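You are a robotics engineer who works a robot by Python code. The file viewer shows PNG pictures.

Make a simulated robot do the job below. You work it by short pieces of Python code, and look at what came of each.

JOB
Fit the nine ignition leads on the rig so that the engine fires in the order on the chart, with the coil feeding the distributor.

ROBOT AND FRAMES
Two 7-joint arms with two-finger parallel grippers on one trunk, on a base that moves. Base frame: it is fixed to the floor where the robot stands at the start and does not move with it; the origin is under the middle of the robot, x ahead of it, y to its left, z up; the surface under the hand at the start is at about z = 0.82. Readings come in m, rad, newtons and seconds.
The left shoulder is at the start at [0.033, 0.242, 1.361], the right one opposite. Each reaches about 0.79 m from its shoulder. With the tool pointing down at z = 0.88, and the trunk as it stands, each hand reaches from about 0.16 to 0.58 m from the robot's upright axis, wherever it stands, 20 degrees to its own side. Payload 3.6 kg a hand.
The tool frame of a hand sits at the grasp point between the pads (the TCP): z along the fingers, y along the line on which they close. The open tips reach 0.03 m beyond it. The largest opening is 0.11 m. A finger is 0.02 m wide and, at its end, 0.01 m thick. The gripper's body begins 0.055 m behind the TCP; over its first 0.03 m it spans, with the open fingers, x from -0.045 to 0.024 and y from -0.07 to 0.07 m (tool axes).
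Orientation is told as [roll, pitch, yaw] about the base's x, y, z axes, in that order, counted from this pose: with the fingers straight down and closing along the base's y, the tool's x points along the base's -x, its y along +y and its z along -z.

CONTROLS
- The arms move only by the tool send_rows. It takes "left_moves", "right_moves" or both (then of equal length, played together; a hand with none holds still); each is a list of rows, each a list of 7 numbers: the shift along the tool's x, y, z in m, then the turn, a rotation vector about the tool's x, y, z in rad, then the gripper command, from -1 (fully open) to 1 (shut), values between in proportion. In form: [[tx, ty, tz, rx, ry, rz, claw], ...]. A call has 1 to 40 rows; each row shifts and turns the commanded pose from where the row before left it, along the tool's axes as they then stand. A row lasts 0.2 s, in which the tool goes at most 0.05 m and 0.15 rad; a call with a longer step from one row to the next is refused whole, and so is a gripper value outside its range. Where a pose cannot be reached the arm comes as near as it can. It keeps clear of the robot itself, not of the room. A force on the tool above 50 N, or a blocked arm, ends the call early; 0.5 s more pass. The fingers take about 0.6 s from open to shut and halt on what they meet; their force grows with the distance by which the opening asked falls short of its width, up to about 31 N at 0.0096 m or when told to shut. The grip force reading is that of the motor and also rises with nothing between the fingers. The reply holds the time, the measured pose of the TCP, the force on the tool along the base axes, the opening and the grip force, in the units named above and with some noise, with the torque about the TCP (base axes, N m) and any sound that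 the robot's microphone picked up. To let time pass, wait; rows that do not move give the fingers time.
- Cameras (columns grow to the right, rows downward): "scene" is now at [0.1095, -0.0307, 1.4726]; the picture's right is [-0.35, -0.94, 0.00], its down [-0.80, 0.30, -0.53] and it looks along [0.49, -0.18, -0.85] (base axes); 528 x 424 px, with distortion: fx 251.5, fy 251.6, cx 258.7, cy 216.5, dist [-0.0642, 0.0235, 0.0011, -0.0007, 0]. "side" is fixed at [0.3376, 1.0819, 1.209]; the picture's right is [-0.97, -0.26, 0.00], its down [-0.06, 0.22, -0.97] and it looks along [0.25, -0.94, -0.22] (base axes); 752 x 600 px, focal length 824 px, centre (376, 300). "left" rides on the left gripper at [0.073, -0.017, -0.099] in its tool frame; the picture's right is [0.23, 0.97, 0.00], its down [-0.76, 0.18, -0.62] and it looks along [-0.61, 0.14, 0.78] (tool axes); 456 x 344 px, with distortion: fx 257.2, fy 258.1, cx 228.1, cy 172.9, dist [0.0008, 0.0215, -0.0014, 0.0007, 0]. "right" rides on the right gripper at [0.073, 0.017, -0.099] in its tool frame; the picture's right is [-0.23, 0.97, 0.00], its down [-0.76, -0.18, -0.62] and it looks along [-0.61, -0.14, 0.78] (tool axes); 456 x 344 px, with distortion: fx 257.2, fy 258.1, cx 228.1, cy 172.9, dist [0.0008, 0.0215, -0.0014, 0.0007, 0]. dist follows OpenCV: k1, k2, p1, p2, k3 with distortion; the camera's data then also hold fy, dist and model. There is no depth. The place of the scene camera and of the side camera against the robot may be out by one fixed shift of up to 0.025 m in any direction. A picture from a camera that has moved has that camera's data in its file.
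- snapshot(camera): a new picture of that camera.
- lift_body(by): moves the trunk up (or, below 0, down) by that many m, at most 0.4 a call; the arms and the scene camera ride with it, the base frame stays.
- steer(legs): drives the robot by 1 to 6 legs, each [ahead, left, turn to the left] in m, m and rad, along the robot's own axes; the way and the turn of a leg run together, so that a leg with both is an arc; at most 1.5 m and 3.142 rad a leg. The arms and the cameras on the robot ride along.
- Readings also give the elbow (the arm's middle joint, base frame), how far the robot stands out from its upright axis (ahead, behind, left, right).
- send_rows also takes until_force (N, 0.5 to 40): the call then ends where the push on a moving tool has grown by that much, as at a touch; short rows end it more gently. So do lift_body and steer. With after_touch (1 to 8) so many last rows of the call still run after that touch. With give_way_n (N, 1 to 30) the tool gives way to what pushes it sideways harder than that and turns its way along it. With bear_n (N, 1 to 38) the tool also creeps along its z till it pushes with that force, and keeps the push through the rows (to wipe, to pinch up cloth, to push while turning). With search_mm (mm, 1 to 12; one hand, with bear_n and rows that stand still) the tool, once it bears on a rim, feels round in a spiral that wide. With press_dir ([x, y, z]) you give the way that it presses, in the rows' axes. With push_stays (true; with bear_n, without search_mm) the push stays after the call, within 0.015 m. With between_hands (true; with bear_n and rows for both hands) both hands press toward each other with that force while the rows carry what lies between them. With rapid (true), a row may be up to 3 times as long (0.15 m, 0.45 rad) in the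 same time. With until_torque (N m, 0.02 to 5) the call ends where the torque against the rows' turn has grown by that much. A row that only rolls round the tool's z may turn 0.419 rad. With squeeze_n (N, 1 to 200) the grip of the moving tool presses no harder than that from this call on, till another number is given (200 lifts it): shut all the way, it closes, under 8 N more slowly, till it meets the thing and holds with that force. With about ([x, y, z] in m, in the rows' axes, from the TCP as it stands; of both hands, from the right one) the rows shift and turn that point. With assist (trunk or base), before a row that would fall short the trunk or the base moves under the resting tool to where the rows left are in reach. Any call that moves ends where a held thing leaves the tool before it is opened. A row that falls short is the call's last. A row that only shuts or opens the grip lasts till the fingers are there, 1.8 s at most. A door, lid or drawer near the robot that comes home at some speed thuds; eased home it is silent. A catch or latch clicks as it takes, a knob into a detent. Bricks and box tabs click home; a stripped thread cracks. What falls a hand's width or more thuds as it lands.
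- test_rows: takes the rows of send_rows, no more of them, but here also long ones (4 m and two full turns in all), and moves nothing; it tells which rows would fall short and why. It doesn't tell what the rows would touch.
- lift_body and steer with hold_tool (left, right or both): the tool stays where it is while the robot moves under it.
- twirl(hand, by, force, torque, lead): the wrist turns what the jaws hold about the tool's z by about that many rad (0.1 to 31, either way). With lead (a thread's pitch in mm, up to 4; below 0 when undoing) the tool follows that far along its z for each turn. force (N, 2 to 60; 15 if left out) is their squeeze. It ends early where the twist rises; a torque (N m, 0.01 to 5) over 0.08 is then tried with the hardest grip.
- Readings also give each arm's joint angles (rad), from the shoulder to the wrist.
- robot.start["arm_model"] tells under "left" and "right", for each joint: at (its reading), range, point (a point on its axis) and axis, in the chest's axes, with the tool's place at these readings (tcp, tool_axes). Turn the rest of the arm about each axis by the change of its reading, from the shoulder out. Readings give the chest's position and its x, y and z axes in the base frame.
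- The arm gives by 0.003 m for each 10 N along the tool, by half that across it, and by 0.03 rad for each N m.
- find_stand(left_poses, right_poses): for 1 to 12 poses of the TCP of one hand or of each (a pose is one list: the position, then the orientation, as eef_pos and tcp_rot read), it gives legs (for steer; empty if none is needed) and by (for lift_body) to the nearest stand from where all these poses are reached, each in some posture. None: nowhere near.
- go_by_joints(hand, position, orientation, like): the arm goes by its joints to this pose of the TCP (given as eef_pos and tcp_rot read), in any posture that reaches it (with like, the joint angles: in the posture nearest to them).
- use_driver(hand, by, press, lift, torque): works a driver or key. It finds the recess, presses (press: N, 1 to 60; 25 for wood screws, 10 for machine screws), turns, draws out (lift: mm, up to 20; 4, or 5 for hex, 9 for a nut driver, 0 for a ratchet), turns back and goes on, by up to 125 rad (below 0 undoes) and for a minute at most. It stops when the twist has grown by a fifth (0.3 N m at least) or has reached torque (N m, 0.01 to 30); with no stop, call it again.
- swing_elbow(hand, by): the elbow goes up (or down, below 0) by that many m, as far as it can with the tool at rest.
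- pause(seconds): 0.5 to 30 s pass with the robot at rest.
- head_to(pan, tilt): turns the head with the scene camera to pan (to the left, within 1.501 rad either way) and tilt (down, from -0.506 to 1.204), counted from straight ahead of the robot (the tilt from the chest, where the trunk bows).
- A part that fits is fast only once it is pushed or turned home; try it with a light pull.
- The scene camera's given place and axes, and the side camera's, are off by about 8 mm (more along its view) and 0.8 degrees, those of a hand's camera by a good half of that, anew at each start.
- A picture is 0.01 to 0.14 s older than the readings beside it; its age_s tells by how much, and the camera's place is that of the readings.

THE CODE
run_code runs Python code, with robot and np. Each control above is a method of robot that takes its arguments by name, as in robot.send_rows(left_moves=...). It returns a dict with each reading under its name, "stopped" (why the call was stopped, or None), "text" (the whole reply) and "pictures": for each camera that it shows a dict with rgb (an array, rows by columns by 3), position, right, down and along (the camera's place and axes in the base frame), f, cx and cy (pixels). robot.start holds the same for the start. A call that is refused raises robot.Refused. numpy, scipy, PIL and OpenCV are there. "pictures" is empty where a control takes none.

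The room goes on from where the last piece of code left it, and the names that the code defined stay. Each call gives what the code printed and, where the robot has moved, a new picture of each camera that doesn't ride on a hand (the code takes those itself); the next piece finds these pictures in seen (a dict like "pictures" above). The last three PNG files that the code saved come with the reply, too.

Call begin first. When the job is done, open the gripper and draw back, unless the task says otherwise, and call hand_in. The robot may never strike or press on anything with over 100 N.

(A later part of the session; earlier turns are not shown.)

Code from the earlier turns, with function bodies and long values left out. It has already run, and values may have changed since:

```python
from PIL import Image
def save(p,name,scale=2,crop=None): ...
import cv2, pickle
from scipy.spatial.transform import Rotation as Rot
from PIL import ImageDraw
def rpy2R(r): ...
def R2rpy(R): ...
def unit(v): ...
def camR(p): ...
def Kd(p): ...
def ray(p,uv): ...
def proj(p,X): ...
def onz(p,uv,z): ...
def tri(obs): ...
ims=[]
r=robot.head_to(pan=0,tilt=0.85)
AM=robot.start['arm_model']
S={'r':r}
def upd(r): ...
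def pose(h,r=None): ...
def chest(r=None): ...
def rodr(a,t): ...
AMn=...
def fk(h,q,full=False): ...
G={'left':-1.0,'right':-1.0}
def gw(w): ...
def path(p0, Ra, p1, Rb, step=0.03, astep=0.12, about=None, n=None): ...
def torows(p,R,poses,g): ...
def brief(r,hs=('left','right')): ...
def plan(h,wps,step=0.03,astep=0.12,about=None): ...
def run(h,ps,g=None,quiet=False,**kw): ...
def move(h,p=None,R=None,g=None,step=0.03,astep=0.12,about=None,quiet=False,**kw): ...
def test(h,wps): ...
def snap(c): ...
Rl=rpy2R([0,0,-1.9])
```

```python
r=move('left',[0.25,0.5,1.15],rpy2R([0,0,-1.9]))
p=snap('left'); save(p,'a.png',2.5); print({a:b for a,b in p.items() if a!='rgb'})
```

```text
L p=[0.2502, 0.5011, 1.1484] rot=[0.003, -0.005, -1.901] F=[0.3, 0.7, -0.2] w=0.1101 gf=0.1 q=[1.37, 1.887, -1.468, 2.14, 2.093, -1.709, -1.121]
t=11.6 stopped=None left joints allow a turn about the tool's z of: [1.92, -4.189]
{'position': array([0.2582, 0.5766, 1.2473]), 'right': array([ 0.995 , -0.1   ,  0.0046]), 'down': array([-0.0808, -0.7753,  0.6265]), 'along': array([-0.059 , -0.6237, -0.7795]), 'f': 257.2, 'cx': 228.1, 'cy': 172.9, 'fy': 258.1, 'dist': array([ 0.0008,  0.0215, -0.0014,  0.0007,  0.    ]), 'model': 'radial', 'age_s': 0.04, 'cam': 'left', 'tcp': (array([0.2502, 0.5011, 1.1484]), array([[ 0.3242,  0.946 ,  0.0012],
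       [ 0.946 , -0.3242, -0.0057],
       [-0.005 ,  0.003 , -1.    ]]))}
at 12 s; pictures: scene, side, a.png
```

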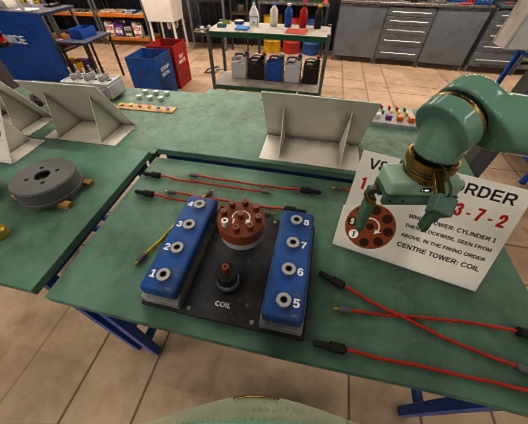

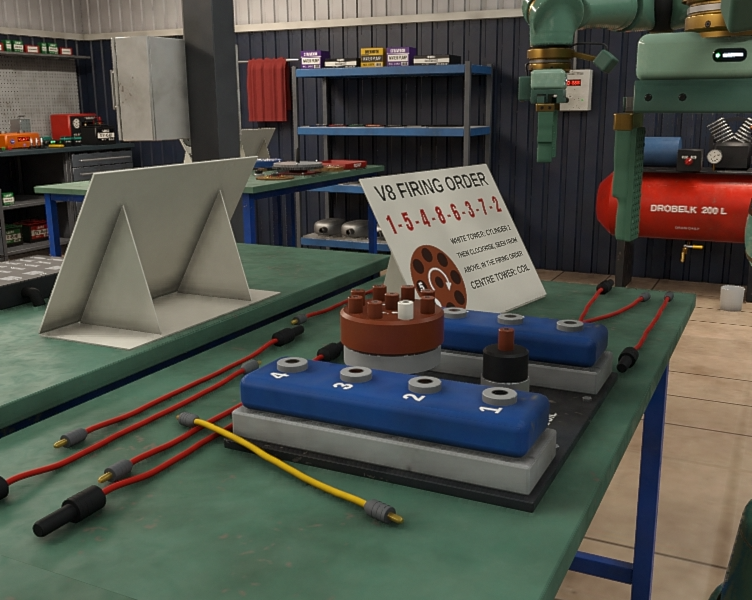

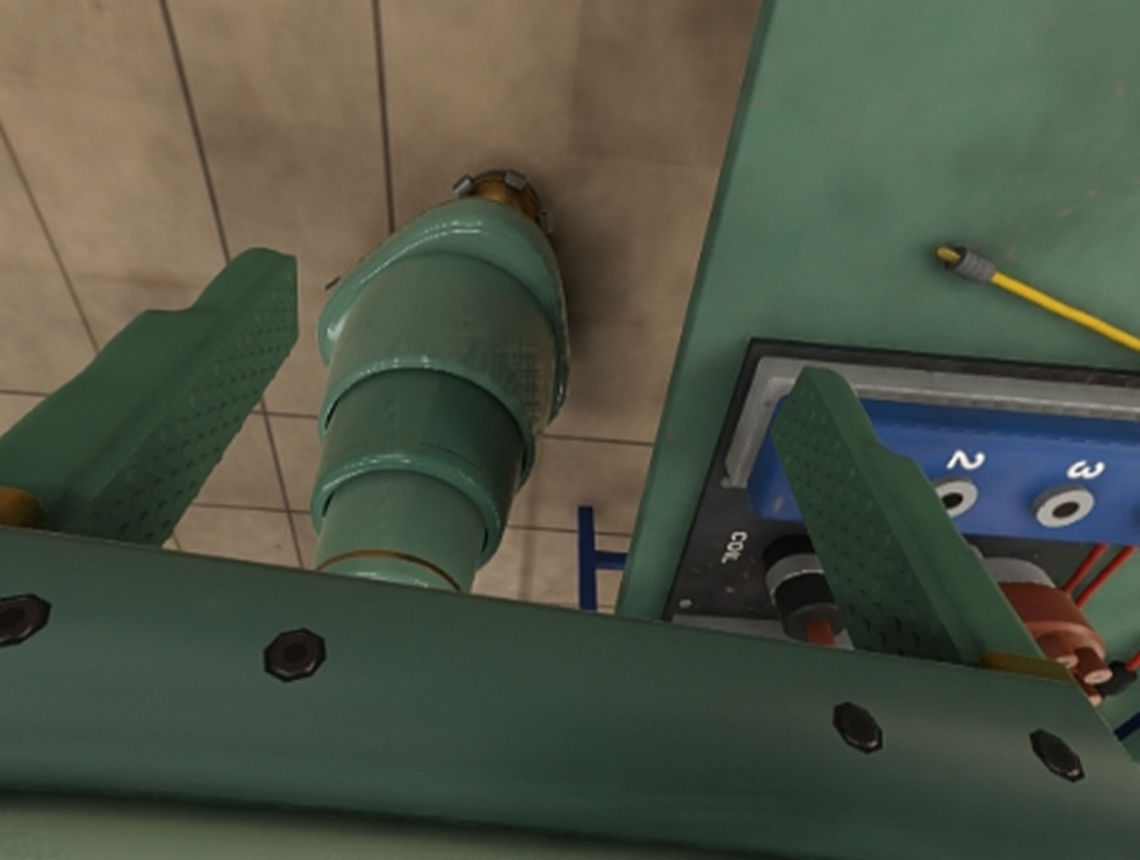

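```python
def ony(p,uv,y):
    o,d=ray(p,uv); return o+d*(y-o[1])/d[1]
for uv in [(568,370),(535,450),(505,530),(475,585),(318,560),(312,500),(318,420),(320,330)]:
    print(uv,ony(p,(uv[0]/2.5,uv[1]/2.5),0))
for uv in [(775,0),(700,300),(628,610)]:
    x=onz(p,(uv[0]/2.5,uv[1]/2.5),0.82); print(x,x@[0.98,-0.2,0])
for uv in [(586,508),(586,605),(620,560)]:
    x=onz(p,(uv[0]/2.5,uv[1]/2.5),0.03); print('leg',x,x@[0.98,-0.2,0])
for by in [-0.1,-0.1]:
    r=upd(robot.lift_body(by=by,hold_tool='both')); brief(r); print(r['chest position'],r['chest axes'],r['trunk travel left (down, up)'],r['stands out'])
p=snap('left'); save(p,'a.png',2.5)
```

```text
(568, 370) [0.2007 0.     0.3645]
(535, 450) [0.1538 0.     0.5599]
(505, 530) [0.1223 0.     0.7071]
(475, 585) [0.094  0.     0.7878]
(318, 560) [-0.1055  0.      0.7341]
(312, 500) [-0.1469  0.      0.6271]
(318, 420) [-0.195  0.     0.445]
(320, 330) [-0.2824  0.      0.1492]
[0.3685 0.5261 0.82  ] 0.2559531046729705
[0.3327 0.3479 0.82  ] 0.256417636782699
[ 0.2639 -0.0199  0.82  ] 0.26255909554096424
leg [ 0.182  -0.6604  0.03  ] 0.3104715604231242
leg [ 0.146  -1.0835  0.03  ] 0.35977883357032087
leg [ 0.2618 -0.8824  0.03  ] 0.4330297555136725
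L p=[0.2497, 0.5006, 1.1489] rot=[0.005, -0.003, -1.899] F=[-0.3, 0.3, 0.8] w=0.1101 gf=0.0 q=[1.403, 1.951, -1.119, 2.155, 2.484, -2.089, -0.951]
R p=[0.4058, -0.2454, 1.1536] rot=[0.001, 0.0, 0.001] F=[0.3, 0.0, -0.2] w=0.1098 gf=0.0 q=[1.925, 0.977, -1.618, 2.044, -2.04, 2.037, -2.752]
t=13.7 stopped=None 
[0.0319, 0.0002, 1.2637] [[0.9962, 0.0, -0.087], [0.0, 1.0, -0.0001], [0.087, 0.0001, 0.9962]] [-0.375, 0.388] [0.46, 0.281, 0.604, 0.549]
L p=[0.2497, 0.5004, 1.1489] rot=[0.005, -0.003, -1.899] F=[-0.5, -0.2, 0.1] w=0.1101 gf=0.0 q=[1.161, 2.112, -0.616, 2.066, 2.861, -2.257, -0.935]
R p=[0.4055, -0.2449, 1.1534] rot=[0.001, 0.0, 0.001] F=[0.8, -0.1, 0.6] w=0.1098 gf=0.1 q=[2.239, 0.96, -1.553, 2.005, -1.967, 2.309, -2.882]
t=15.8 stopped=None 
[0.0596, 0.0007, 1.1651] [[0.9857, -0.0001, -0.1684], [0.0, 1.0, -0.0002], [0.1684, 0.0002, 0.9857]] [-0.275, 0.488] [0.46, 0.281, 0.602, 0.544]
at 16 s; pictures: scene, side, a.png
```

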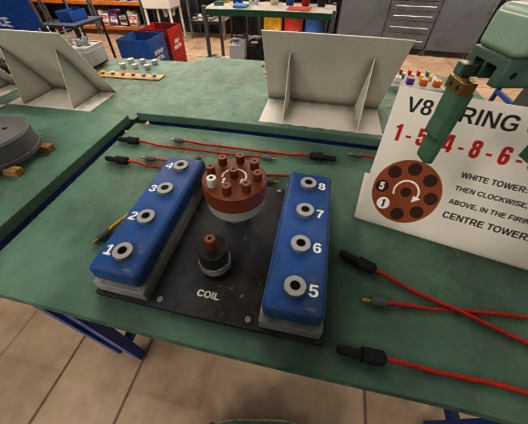

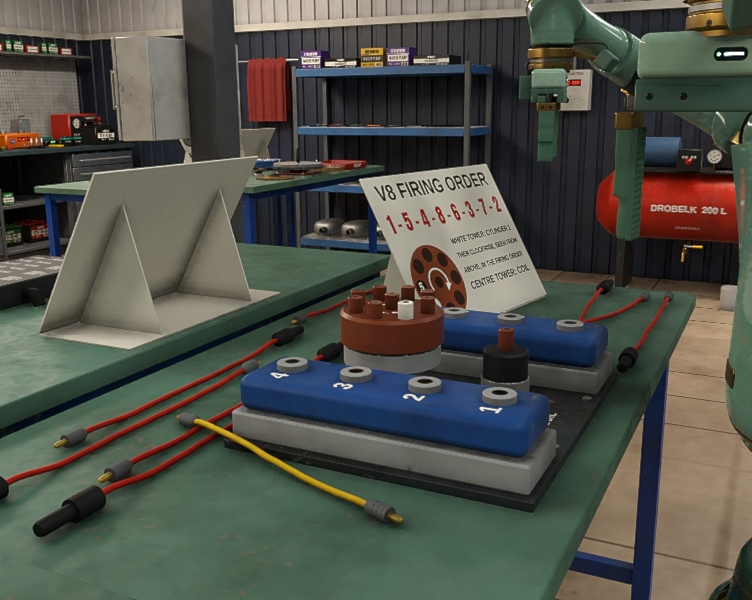

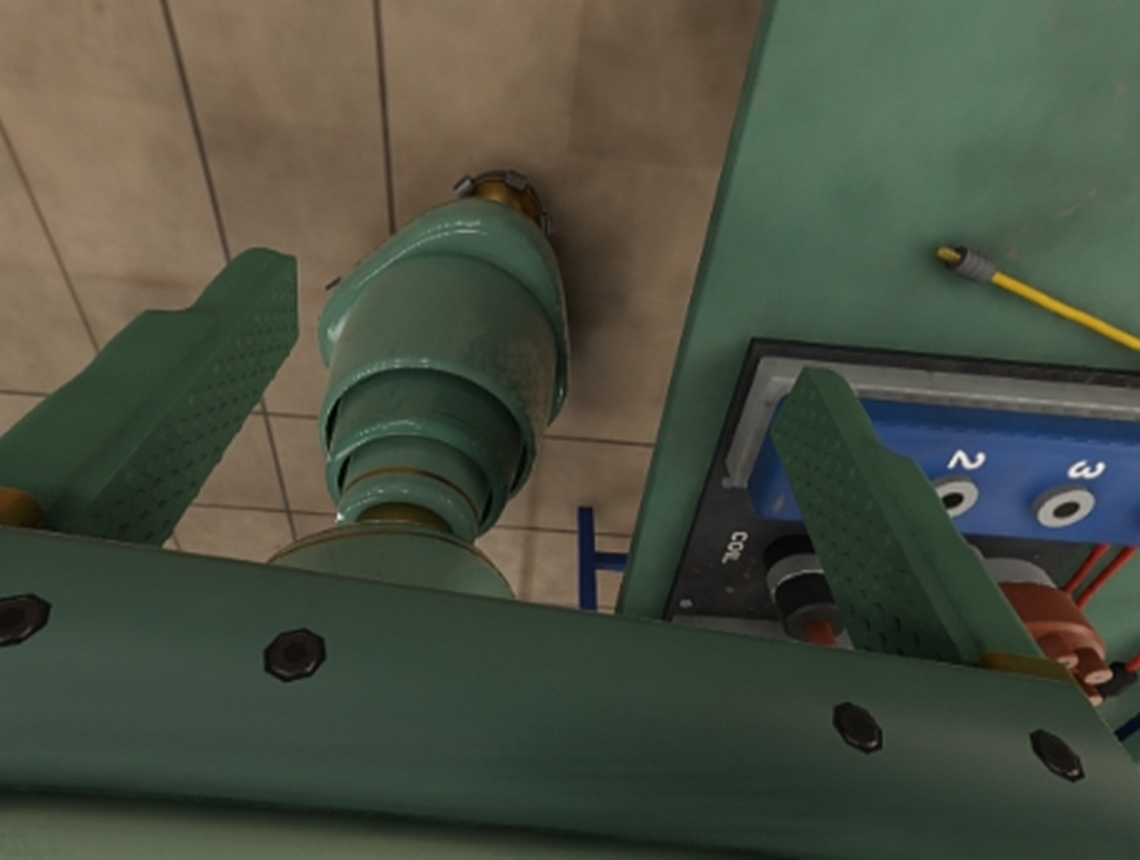

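```python
TH=-0.2
U=np.array([np.cos(TH),np.sin(TH),0]);V=np.array([-np.sin(TH),np.cos(TH),0]);Z=np.array([0,0,1.])
RT=np.stack([U,V,Z],1)
def T(u,v,z): return RT@np.array([u,v,z],float)
def uvz(p): return np.array(p)@RT
s=seen['scene']; save(s,'a.png',3)
for uv in [(141,357),(150,342),(60,325),(424,421),(445,410)]:
    print(uv,uvz(onz(s,uv,0.0)))
for uv in [(568,567),(632,583),(640,598)]:
    print(uv,uvz(onz(seen['side'],uv,0.1)))
def topview(p,z,ur=(0.2,1.05),vr=(-0.9,0.75),res=0.0015):
    us=np.arange(ur[1],ur[0],-res); vs=np.arange(vr[1],vr[0],-res)
    UU,VV=np.meshgrid(us,vs,indexing='ij'); X=UU[...,None]*U+VV[...,None]*V+z*Z
    Xc=(X-p['position'])@camR(p); K,d=Kd(p)
    x=Xc[...,0]/Xc[...,2];y=Xc[...,1]/Xc[...,2];r2=x*x+y*y;k=1+d[0]*r2+d[1]*r2*r2
    xd=x*k+2*d[2]*x*y+d[3]*(r2+2*x*x);yd=y*k+d[2]*(r2+2*y*y)+2*d[3]*x*y
    mx=(K[0,0]*xd+K[0,2]).astype('f4');my=(K[1,1]*yd+K[1,2]).astype('f4'); mx[Xc[...,2]<0.01]=-99
    im=Image.fromarray(cv2.remap(p['rgb'],mx,my,cv2.INTER_CUBIC)); dr=ImageDraw.Draw(im)
    gs=0.1 if res>0.0006 else (0.05 if res>0.0003 else 0.02)
    for u in np.arange(np.ceil(ur[0]/gs)*gs,ur[1],gs):
        yy=(ur[1]-u)/res; dr.text((2,yy-5),f'{u:.2f}',fill=(255,255,0))
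        for v in np.arange(np.ceil(vr[0]/gs)*gs,vr[1],gs):
            xx=(vr[1]-v)/res; dr.line([xx-3,yy,xx+3,yy],fill=(255,255,0)); dr.line([xx,yy-3,xx,yy+3],fill=(255,255,0))
    for v in np.arange(np.ceil(vr[0]/gs)*gs,vr[1],gs): dr.text(((vr[1]-v)/res-12,2),f'{v:.2f}',fill=(255,255,0))
    return im
topview(s,0.825).save('b.png')
```

```text
(141, 357) [0.3363 0.6268 0.    ]
(150, 342) [0.4062 0.6158 0.    ]
(60, 325) [0.381 1.106 0.   ]
(424, 421) [ 0.3435 -0.6201  0.    ]
(445, 410) [ 0.3981 -0.7152  0.    ]
(568, 567) [ 0.5152 -0.7432  0.1   ]
(632, 583) [ 0.3599 -0.741   0.1   ]
(640, 598) [ 0.3322 -0.6848  0.1   ]
at 16 s; pictures: a.png, b.png
```

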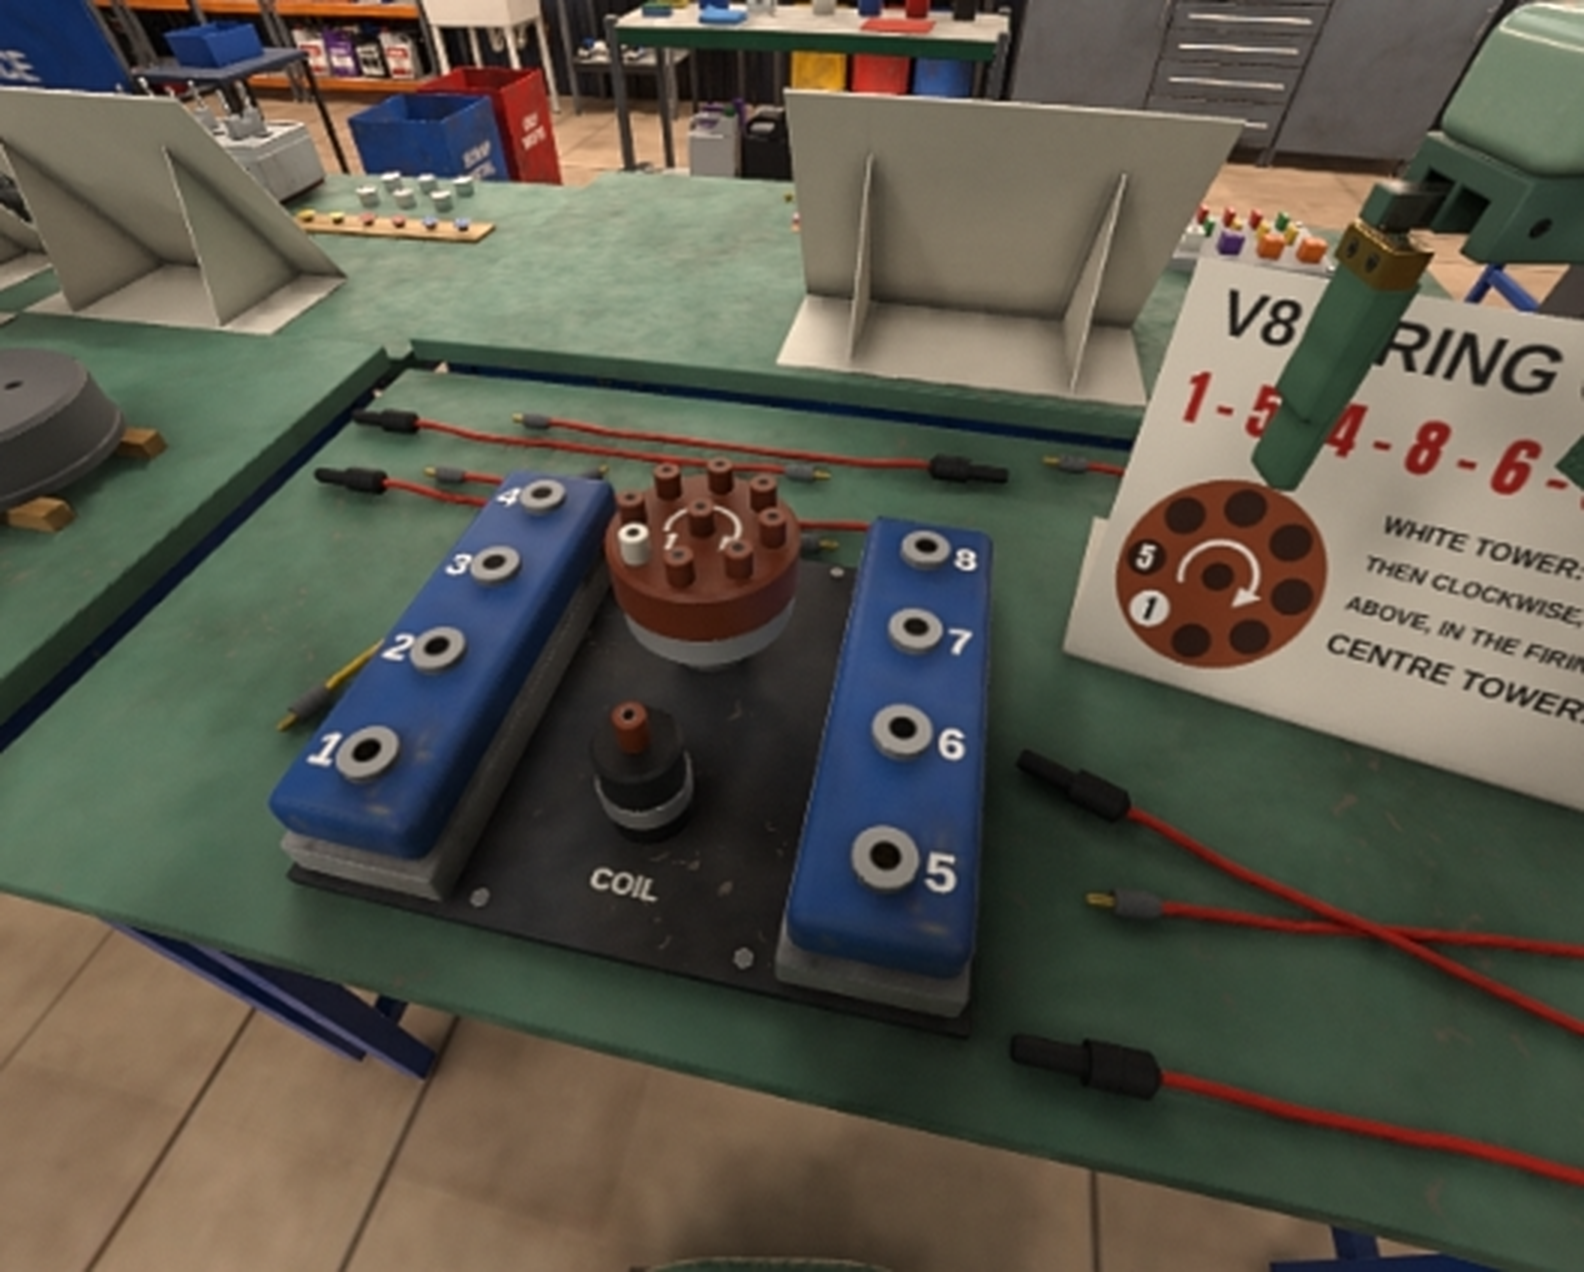

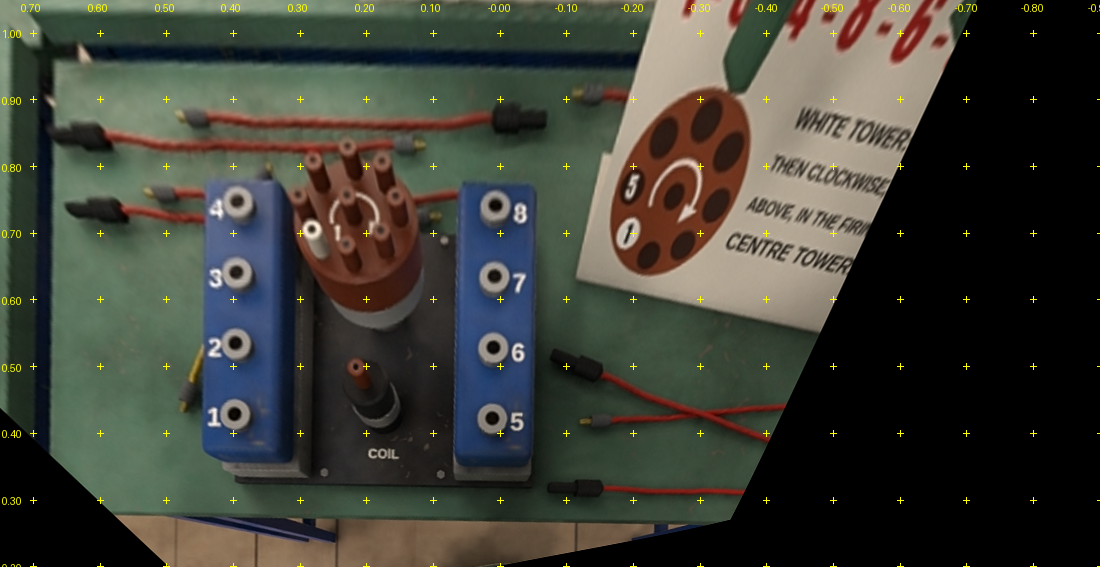

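```python
def camrel(p):
    t,R=p['tcp']; return R.T@(p['position']-t), Rot.from_matrix(R.T@camR(p)).as_rotvec()
print(camrel(p))
r=upd(robot.lift_body(by=0.1,hold_tool='both'))
print(camrel(snap('left')),camrel(snap('right')))
r=move('left',[0.36,0.2,1.17],rpy2R([0,0,-0.3]))
print(camrel(snap('left')))
def base(r=None):
    return np.array((r or S['r'])['robot x, y, heading'])
def goto_base(u,v,th=TH,**kw):
    x,y,h=base(); d=T(u,v,0)[:2]-[x,y]; c,s=np.cos(h),np.sin(h)
    legs=[]
    a,l=c*d[0]+s*d[1],-s*d[0]+c*d[1]
    if abs(th-h)>0.01:
        legs=[[0,0,float(th-h)]]; c,s=np.cos(th),np.sin(th); a,l=c*d[0]+s*d[1],-s*d[0]+c*d[1]
    if np.hypot(a,l)>0.003: legs.append([float(a),float(l),0])
    if not legs: return S['r']
    r=upd(robot.steer(legs=legs,**kw)); b=base()
    print('base uv',uvz([b[0],b[1],0])[:2],'h',b[2],'stopped',r['stopped'],'chest',uvz(r['chest position']))
    return r
r=goto_base(0.06,0.16); brief(r)
pl=snap('left');pr=snap('right'); print(camrel(pl),camrel(pr))
save(np.hstack([pl['rgb'],pr['rgb']]),'a.png',1.7)
```

```text
(array([ 0.0741, -0.0177, -0.0992]), array([-0.5679, -0.4523,  1.2863]))
(array([ 0.073 , -0.016 , -0.0984]), array([-0.5665, -0.4484,  1.2877])) (array([ 0.074 ,  0.0183, -0.0979]), array([-0.4765, -0.6046,  1.7241]))
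L p=[0.3601, 0.1993, 1.1695] rot=[0.009, 0.003, -0.295] F=[-0.5, -0.6, -0.7] w=0.1101 gf=0.1 q=[1.73, 0.873, -1.292, 2.192, 2.646, -2.299, 1.897]
t=21.4 stopped=None left joints allow a turn about the tool's z of: [5.236, -1.92]
(array([ 0.0741, -0.0169, -0.099 ]), array([-0.5674, -0.4508,  1.2901]))
base uv [0.0607 0.1625] h -0.2 stopped None chest [0.0907 0.1612 1.2622]
L p=[0.4834, 0.2713, 1.1704] rot=[0.004, 0.001, -0.497] F=[-0.1, 0.5, -0.9] w=0.1101 gf=0.2 q=[1.726, 0.874, -1.286, 2.192, 2.642, -2.297, 1.892]
R p=[0.4418, -0.175, 1.1532] rot=[-0.001, 0.0, -0.195] F=[0.2, -0.4, -0.3] w=0.1098 gf=0.0 q=[1.923, 0.979, -1.609, 2.044, -2.044, 2.046, -2.758]
t=24.2 stopped=None 
(array([ 0.0733, -0.017 , -0.0979]), array([-0.5689, -0.4484,  1.2866])) (array([ 0.0732,  0.0163, -0.0996]), array([-0.4795, -0.6   ,  1.7232]))
at 24 s; pictures: scene, side, a.png
```

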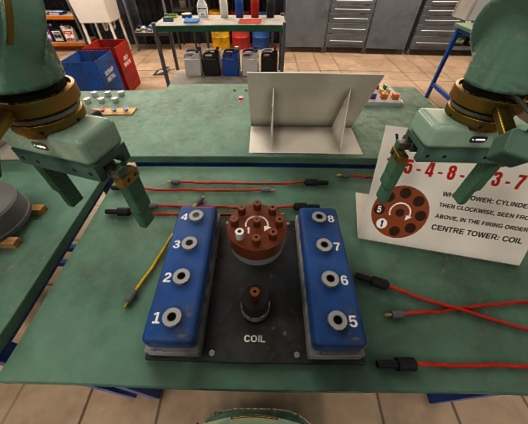

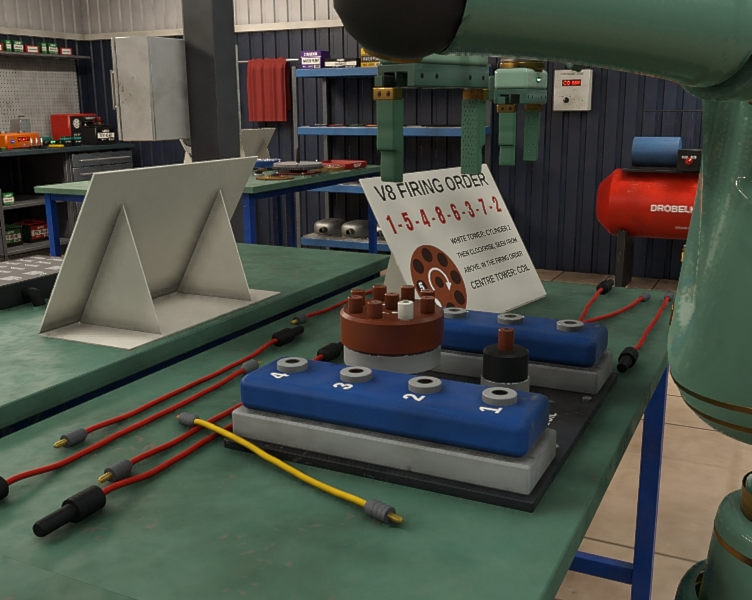

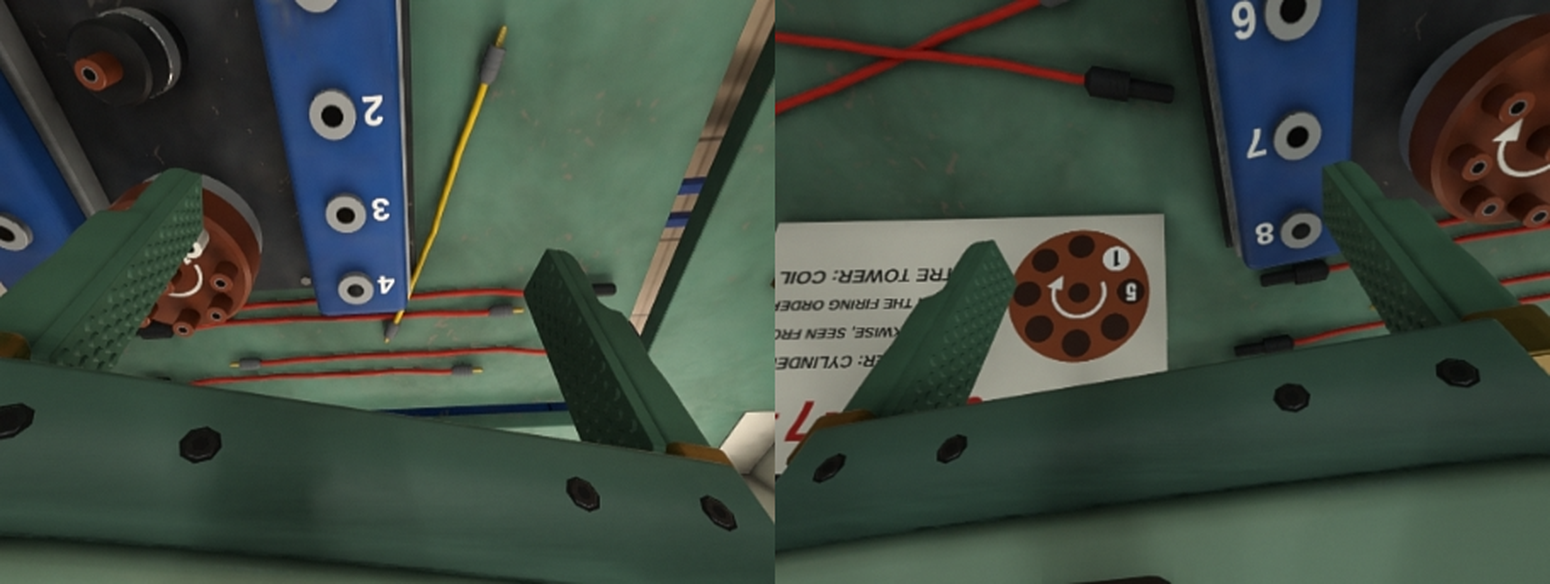

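```python
for i in range(3):
    r=upd(robot.pause(seconds=0.5)); p=snap('left'); print(r['left_eef_pos'],r['left_tcp_rot'],p['position'],p['along'],p['right'],r['robot x, y, heading'],r['chest position'])
def Rtool(az,tilt,cam='under'):
    # az: table-frame azimuth (deg) toward which the fingers point; tilt (deg) from straight down
    a=np.radians(az);t=np.radians(tilt); f=np.cos(a)*U+np.sin(a)*V
    z=np.sin(t)*f-np.cos(t)*Z; x=-np.cos(t)*f-np.sin(t)*Z
    if cam=='top': x=-x
    return np.stack([x,np.cross(z,x),z],1)
def ik(h,p,R,q0,ch=None,iters=60,reg=0.0):
    c,Rc=ch or chest(); pt=Rc.T@(np.array(p)-c); Rt=Rc.T@R; q=np.array(q0,float); rng=AMn[h]['rng']
    for it in range(iters):
        pp,RR,P,A=fk(h,q,True); ep=pt-pp; er=Rot.from_matrix(Rt@RR.T).as_rotvec()
        if np.linalg.norm(ep)<3e-4 and np.linalg.norm(er)<2e-3: break
        J=np.vstack([np.cross(A,pp-P).T,0.2*A.T]); e=np.r_[ep,0.2*er]
        for k in range(2):
            dq=J.T@np.linalg.solve(J@J.T+2e-4*np.eye(6),e)
            bad=((q<=rng[:,0]+0.031)&(dq<0))|((q>=rng[:,1]-0.031)&(dq>0))
            if not bad.any(): break
            J[:,bad]=0
        m=np.abs(dq).max()
        if m>0.4: dq*=0.4/m
        q=np.clip(q+dq,rng[:,0]+0.03,rng[:,1]-0.03)
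    return q,np.linalg.norm(ep),np.linalg.norm(er)
def qnow(h): return np.array(S['r'][h+'_joint angles'])
def camlook(h,X,R,dist,uv=(228,110)):
    # TCP position so that X shows at pixel uv, dist away
    t,rv=CAMREL[h]; Rc=R@Rot.from_rotvec(rv).as_matrix(); d=Rc@unit([(uv[0]-228.1)/257.2,(uv[1]-172.9)/258.1,1])
    return np.array(X)-d*dist-R@t
CAMREL={'left':(np.array([0.0734,-0.0167,-0.0985]),np.array([-0.5677,-0.4500,1.2877])),'right':(np.array([0.0732,0.0168,-0.0987]),np.array([-0.478,-0.6023,1.7236]))}
DC=np.array([0.59,0.047,0.97]); print(uvz(DC))
for h,sg in (('left',1),('right',-1)):
    for az,tilt,dist in [(0,0,0.25),(0,30,0.25),(-45*sg,20,0.25),(-90*sg,20,0.25),(-90*sg,-20,0.25),(30*sg,10,0.25),(-135*sg,0,0.25)]:
        R=Rtool(az,tilt); p=camlook(h,DC,R,dist); q,e1,e2=ik(h,p,R,qnow(h)); print(h,az,tilt,uvz(p),q.round(2),round(e1,4),round(e2,3))
```

```text
[0.4835, 0.2717, 1.1702] [0.004, 0.001, -0.497] [0.411  0.2913 1.2682] [ 0.6024 -0.1598 -0.782 ] [0.2632 0.9647 0.0055] [0.0917, 0.1471, -0.2] [0.1211, 0.1404, 1.2622]
[0.4836, 0.2718, 1.1702] [0.004, 0.001, -0.497] [0.4115 0.2914 1.2699] [ 0.6016 -0.1603 -0.7825] [0.2643 0.9644 0.0057] [0.0917, 0.1471, -0.2] [0.1227, 0.1413, 1.2618]
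[0.4841, 0.2706, 1.17] [0.004, 0.001, -0.497] [0.4115 0.2914 1.2699] [ 0.6016 -0.1603 -0.7825] [0.2643 0.9644 0.0057] [0.0917, 0.1471, -0.2] [0.1228, 0.1413, 1.2618]
[0.5689 0.1633 0.97  ]
left 0 0 [0.5399 0.1561 1.0983] [ 1.57  0.12 -1.36  1.4   2.22 -2.18  2.02] 0.0 0.0
left 0 30 [0.4797 0.1561 1.0667] [ 1.5   0.21 -1.52  2.01  1.68 -2.18  2.48] 0.0001 0.001
left -45 20 [0.5136 0.2085 1.0807] [ 1.16  0.38 -0.99  1.94  1.82 -2.19  1.26] 0.0 0.0
left -90 20 [0.5617 0.2344 1.0807] [ 1.08  0.26 -0.69  1.58  2.07 -2.44  0.31] 0.0002 0.0
left -90 -20 [0.5617 0.1466 1.1005] [ 1.56 -0.17 -1.32  0.99  2.44 -2.83  0.77] 0.0002 0.001
left 30 10 [0.5285 0.1317 1.0914] [ 1.68  0.06 -1.53  1.46  2.11 -2.06  2.61] 0.0 0.0
left -135 0 [0.5843 0.1888 1.0983] [ 1.31  0.01 -0.86  1.25  2.21 -2.83 -0.15] 0.0 0.0
right 0 0 [0.5399 0.1704 1.0982] [ 1.75  0.15 -1.61  1.41 -2.09  1.9  -2.49] 0.0 0.0
right 0 30 [0.4797 0.1704 1.0665] [ 1.75  0.2  -1.75  2.02 -2.66  1.85 -1.86] 0.0 0.0
right 45 20 [0.5136 0.118  1.0805] [ 1.68  0.53 -1.6   1.95 -2.22  1.51 -2.91] 0.0001 0.001
right 90 20 [0.5618 0.0922 1.0805] [ 2.43  0.43 -2.33  1.95 -1.83  0.36 -2.97] 0.1586 0.66
right 90 -20 [0.5618 0.1799 1.1004] [ 2.49 -0.03 -2.32  1.65 -1.71  0.95 -2.97] 0.102 0.927
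right -30 10 [0.5285 0.1949 1.0912] [ 1.74  0.06 -1.61  1.47 -2.3   1.96 -1.85] 0.0 0.0
right 135 0 [0.5844 0.1377 1.0982] [ 2.41  0.02 -2.54  1.99 -2.32  0.36 -2.97] 0.0572 0.638
at 26 s; pictures: scene, side
```

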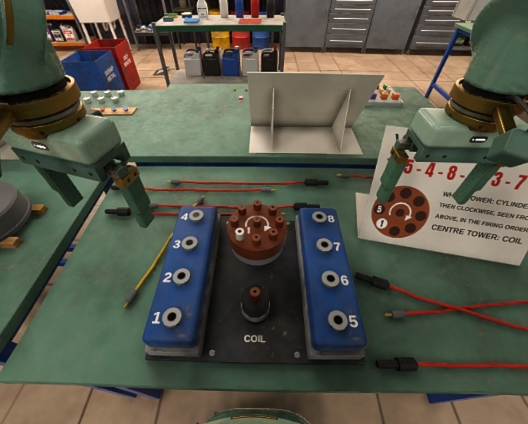

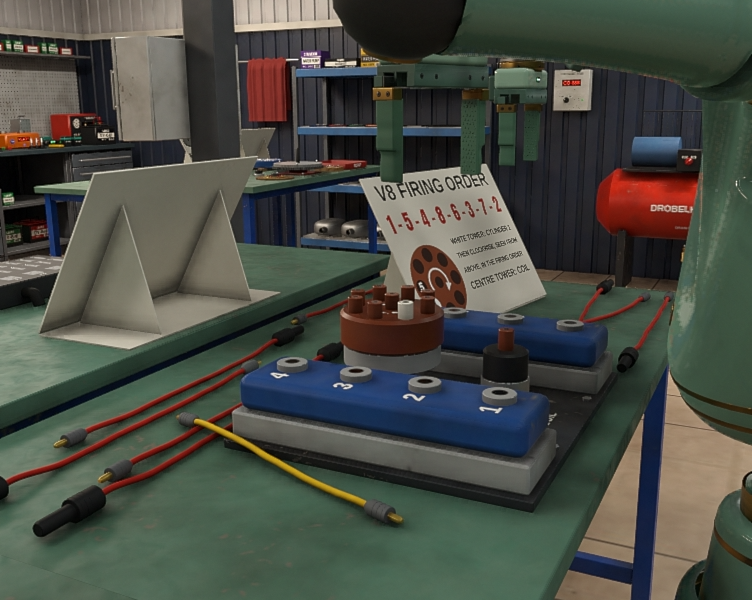

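```python
CAL=[]
def survey(h,views):
    ims=[]
    for X,az,tilt,dist,uv in views:
        R=Rtool(az,tilt); p=camlook(h,X,R,dist,uv)
        assert (p+R[:,2]*0.03)[2]>1.015,(az,tilt,p)
        pp,RR=pose(h); ps=plan(h,[(p,R)],0.1,0.3)
        t=robot.test_rows(**{h+'_moves':torows(pp,RR,ps,G[h])})
        if 'every row' not in t['text']: print('skip',az,tilt,t['text']); continue
        r=move(h,p,R,quiet=True,step=0.04)
        if r['stopped']: break
        upd(robot.pause(seconds=0.5)); s=snap(h); s['cmd']=(p,R); CAL.append(s); ims.append(s['rgb'])
        print(az,tilt,(pose(h)[0]-p)*1000,Rot.from_matrix(R.T@pose(h)[1]).as_rotvec(),qnow(h))
    return ims
def sheet(ims,name,cols=3,scale=1.15):
    ims=list(ims)
    while len(ims)%cols: ims.append(np.zeros_like(ims[0]))
    save(np.vstack([np.hstack(ims[i:i+cols]) for i in range(0,len(ims),cols)]),name,scale)
D=T(0.569,0.163,0.97); MID=T(0.49,0.163,0.94)
ims=survey('left',[(MID,0,0,0.33,(228,100)),(D,0,0,0.22,(228,100)),(D,0,30,0.24,(228,100)),(D,30,15,0.24,(228,90)),(MID,0,35,0.33,(228,110)),(D,-45,25,0.24,(228,90)),(D,-90,25,0.24,(228,90)),(MID,-90,10,0.33,(228,90)),(D,-90,-10,0.22,(228,100)),(D,-135,5,0.24,(228,100)),(MID,-150,0,0.33,(228,100)),(T(0.5,0.32,0.92),-90,10,0.27,(228,90))])
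sheet(ims,'a.png')
```

```text
0 0 [-0.8309  1.3321  0.8488] [-0.002 -0.001 -0.002] [ 1.759  0.197 -1.442  1.798  2.412 -2.093  2.325]
0 0 [ 0.664  -0.613  -1.5341] [-0.001 -0.001 -0.002] [ 1.527  0.112 -1.365  1.319  2.128 -2.135  1.913]
0 30 [ 0.122  -0.6277 -0.069 ] [ 0.0055  0.0026 -0.0061] [ 1.52   0.232 -1.536  1.986  1.646 -2.1    2.414]
30 15 [0.2429 0.4225 0.2917] [-0.0045 -0.0052  0.0054] [ 1.669  0.066 -1.545  1.511  2.051 -2.103  2.66 ]
skip 0 35 left hand would fall short: row 3 (row 3: the arm would meet the robot's body; short by 0.062 m and 0.175 rad; the last pose is in reach with the trunk moved by 0.3 m; with assist the robot looks for a place from which the rows are in reach)
-45 25 [-0.8466  0.4718 -0.46  ] [-0.0026 -0.0037 -0.0013] [ 1.257  0.473 -1.129  1.967  1.686 -1.883  1.141]
-90 25 [ 0.4534 -0.4416  0.54  ] [0.0029 0.0003 0.002 ] [ 1.232  0.414 -0.962  1.569  2.04  -1.957  0.063]
-90 10 [ 0.0804  0.336  -0.4791] [-0.0007 -0.0015 -0.0037] [ 1.545  0.515 -1.215  1.899  2.34  -2.124  0.534]
-90 -10 [-0.3177  0.8858 -0.7108] [0.0036 0.0035 0.0022] [ 1.569 -0.017 -1.424  1.147  2.204 -2.313  0.41 ]
-135 5 [-0.6327  0.1867  2.885 ] [-0.0047 -0.0047  0.0038] [ 1.415  0.101 -1.075  1.208  2.161 -2.402 -0.449]
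-150 0 [ 1.3986 -0.921  -2.8512] [ 0.006 -0.    -0.005] [ 1.571  0.232 -1.22   1.538  2.414 -2.445 -0.4  ]
-90 10 [-0.7576 -0.7593 -0.4178] [-0.0008  0.0025  0.0071] [ 1.314  0.864 -1.152  1.958  2.178 -2.016  0.133]
at 50 s; pictures: scene, side, a.png
```

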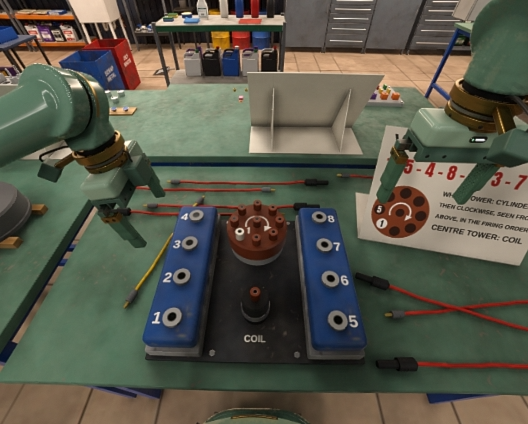

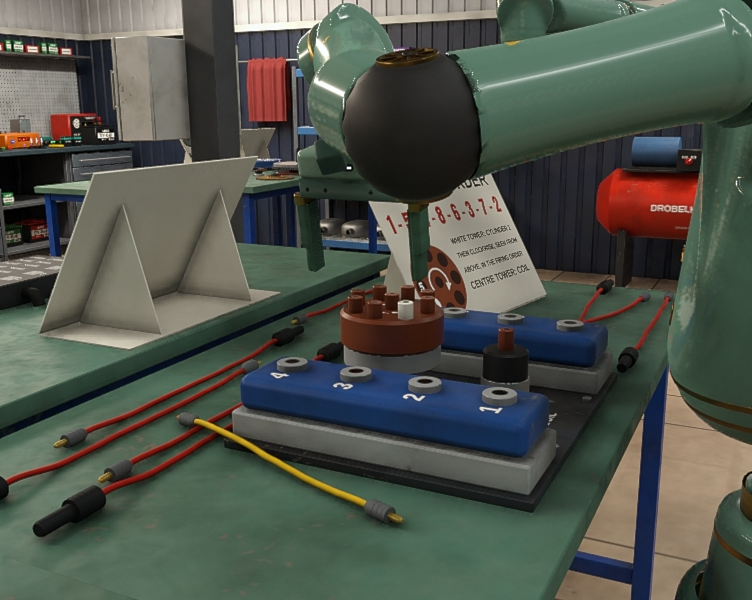

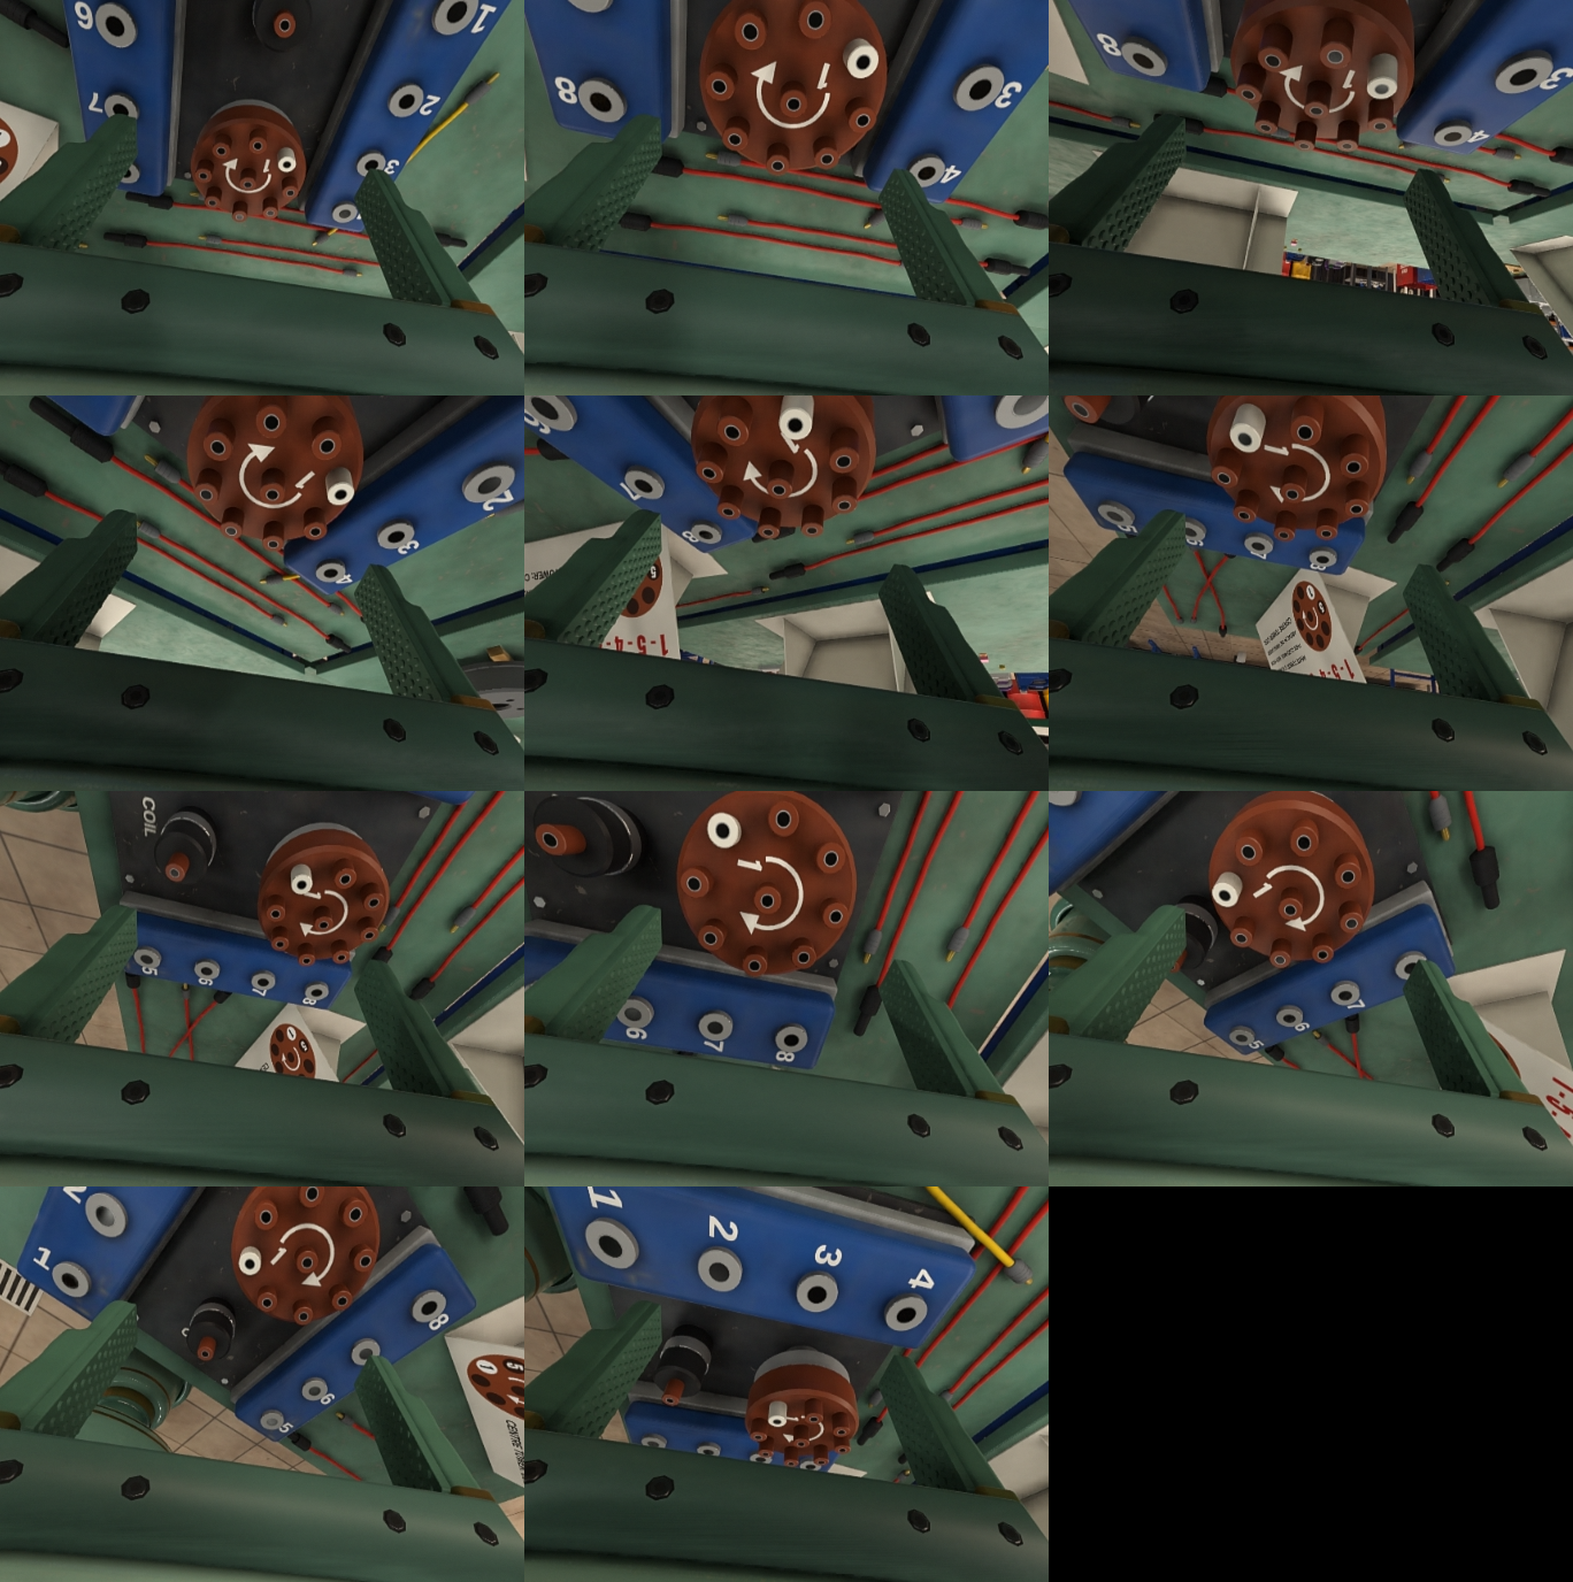

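```python
r=move('left',T(0.42,0.50,1.15),Rtool(-30,0))
CMD={h:pose(h) for h in ('left','right')}
def cmove(h,p,R,**kw):
    ps=path(*CMD[h],p,R,0.04,0.12); rows=torows(*CMD[h],ps,G[h])
    r=upd(robot.send_rows(**{h+'_moves':rows})); CMD[h]=(p,R); return r
ims=[]
h='right'
cmove(h,T(0.45,0.1,1.17),Rtool(0,0))
for X,az,tilt,dist,uv in [(MID,0,0,0.33,(228,100)),(D,0,0,0.22,(228,100)),(D,0,30,0.24,(228,100)),(D,20,15,0.24,(228,90)),(T(0.45,0.02,0.92),15,0,0.27,(228,110)),(MID,10,-15,0.33,(228,110)),(D,-45,10,0.24,(228,90)),(D,-90,-10,0.24,(228,90)),(MID,-90,-20,0.33,(228,90)),(D,-60,-20,0.22,(228,100)),(D,-135,-15,0.24,(228,100)),(MID,-170,-10,0.33,(228,100)),(MID,-180,-35,0.30,(228,120))]:
    R=Rtool(az,tilt); p=camlook(h,X,R,dist,uv)
    assert (p+R[:,2]*0.03)[2]>1.015,(az,tilt,p)
    t=robot.test_rows(**{h+'_moves':torows(*CMD[h],path(*CMD[h],p,R,0.1,0.3),G[h])})
    if 'every row' not in t['text']: print('skip',az,tilt,t['text']); continue
    r=cmove(h,p,R)
    if r['stopped']: brief(r);break
    upd(robot.pause(seconds=0.5)); s=snap(h); s['cmd']=(p,R); CAL.append(s); ims.append(s['rgb'])
    print(az,tilt,R.T@(pose(h)[0]-p)*1000,Rot.from_matrix(R.T@pose(h)[1]).as_rotvec(),qnow(h),S['r']['chest position'])
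sheet(ims,'a.png')
```

```text
L p=[0.5105, 0.4072, 1.1492] rot=[-0.001, -0.007, -0.72] F=[0.6, 0.0, 0.1] w=0.1101 gf=0.1 q=[1.71, 1.309, -1.344, 2.169, 2.539, -2.236, 1.155]
t=52.0 stopped=None left joints allow a turn about the tool's z of: [4.538, -1.92]
0 0 [-0.9834  0.5986  0.4221] [ 0.001  0.002 -0.004] [ 1.817  0.201 -1.504  1.792 -2.058  1.998 -2.201] [0.1227, 0.1405, 1.263]
0 0 [-0.5154 -0.0751  0.4814] [ 0.001 -0.001  0.004] [ 1.709  0.131 -1.635  1.325 -2.096  1.848 -2.529] [0.1229, 0.1406, 1.2627]
0 30 [-0.2689  1.1059  0.6293] [-0.0045 -0.0014 -0.0026] [ 1.772  0.209 -1.775  1.981 -2.615  1.784 -1.859] [0.1229, 0.1405, 1.2638]
20 15 [-0.6175  0.3138 -1.4439] [ 0.0005 -0.0002  0.002 ] [ 1.785  0.309 -1.686  1.758 -2.187  1.621 -2.496] [0.1224, 0.1407, 1.2642]
15 0 [ 0.0827  0.7711 -0.6553] [ 0.001  -0.001   0.0008] [ 1.803  0.726 -1.728  2.244 -2.068  1.749 -2.429] [0.1234, 0.1403, 1.26]
10 -15 [-1.2904 -1.0541 -0.1075] [-0.0014  0.0032  0.0015] [ 1.922  0.105 -1.682  1.393 -1.745  2.033 -2.716] [0.1233, 0.1402, 1.26]
-45 10 [ 0.4242  0.8044 -0.0479] [ 0.0006 -0.0005  0.0035] [ 1.808  0.031 -1.709  1.356 -2.159  1.901 -1.649] [0.1238, 0.1409, 1.2632]
-90 -10 [ 1.3203 -0.3631  0.7538] [-0.0033 -0.0025 -0.0037] [ 1.637  0.255 -1.463  1.388 -2.114  1.824 -1.012] [0.1238, 0.1408, 1.2632]
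-90 -20 [ 0.2891 -1.6217 -0.0675] [ 0.0003 -0.0041 -0.0007] [ 1.602  0.476 -1.269  1.806 -2.053  1.831 -0.808] [0.1236, 0.1402, 1.2612]
-60 -20 [ 0.3658 -0.6393 -0.5098] [-0.0016 -0.0001  0.0017] [ 1.581  0.257 -1.463  1.194 -1.915  1.791 -1.719] [0.1235, 0.14, 1.2612]
-135 -15 [ 1.7686 -0.6329 -0.467 ] [-0.0057 -0.0008 -0.0012] [ 1.552  0.318 -1.372  1.614 -2.368  1.827 -0.089] [0.1236, 0.1401, 1.261]
-170 -10 [ 1.1473 -1.5968 -0.8488] [-0.0005  0.0025 -0.0028] [ 1.676  0.25  -1.333  1.731 -2.464  2.196  0.506] [0.1235, 0.1401, 1.2614]
-180 -35 [ 0.851  -1.1307  0.6555] [ 0.0041  0.0001 -0.0044] [ 1.789  0.244 -1.662  2.231 -2.775  2.093  1.264] [0.1218, 0.1411, 1.2661]
at 81 s; pictures: scene, side, a.png
```

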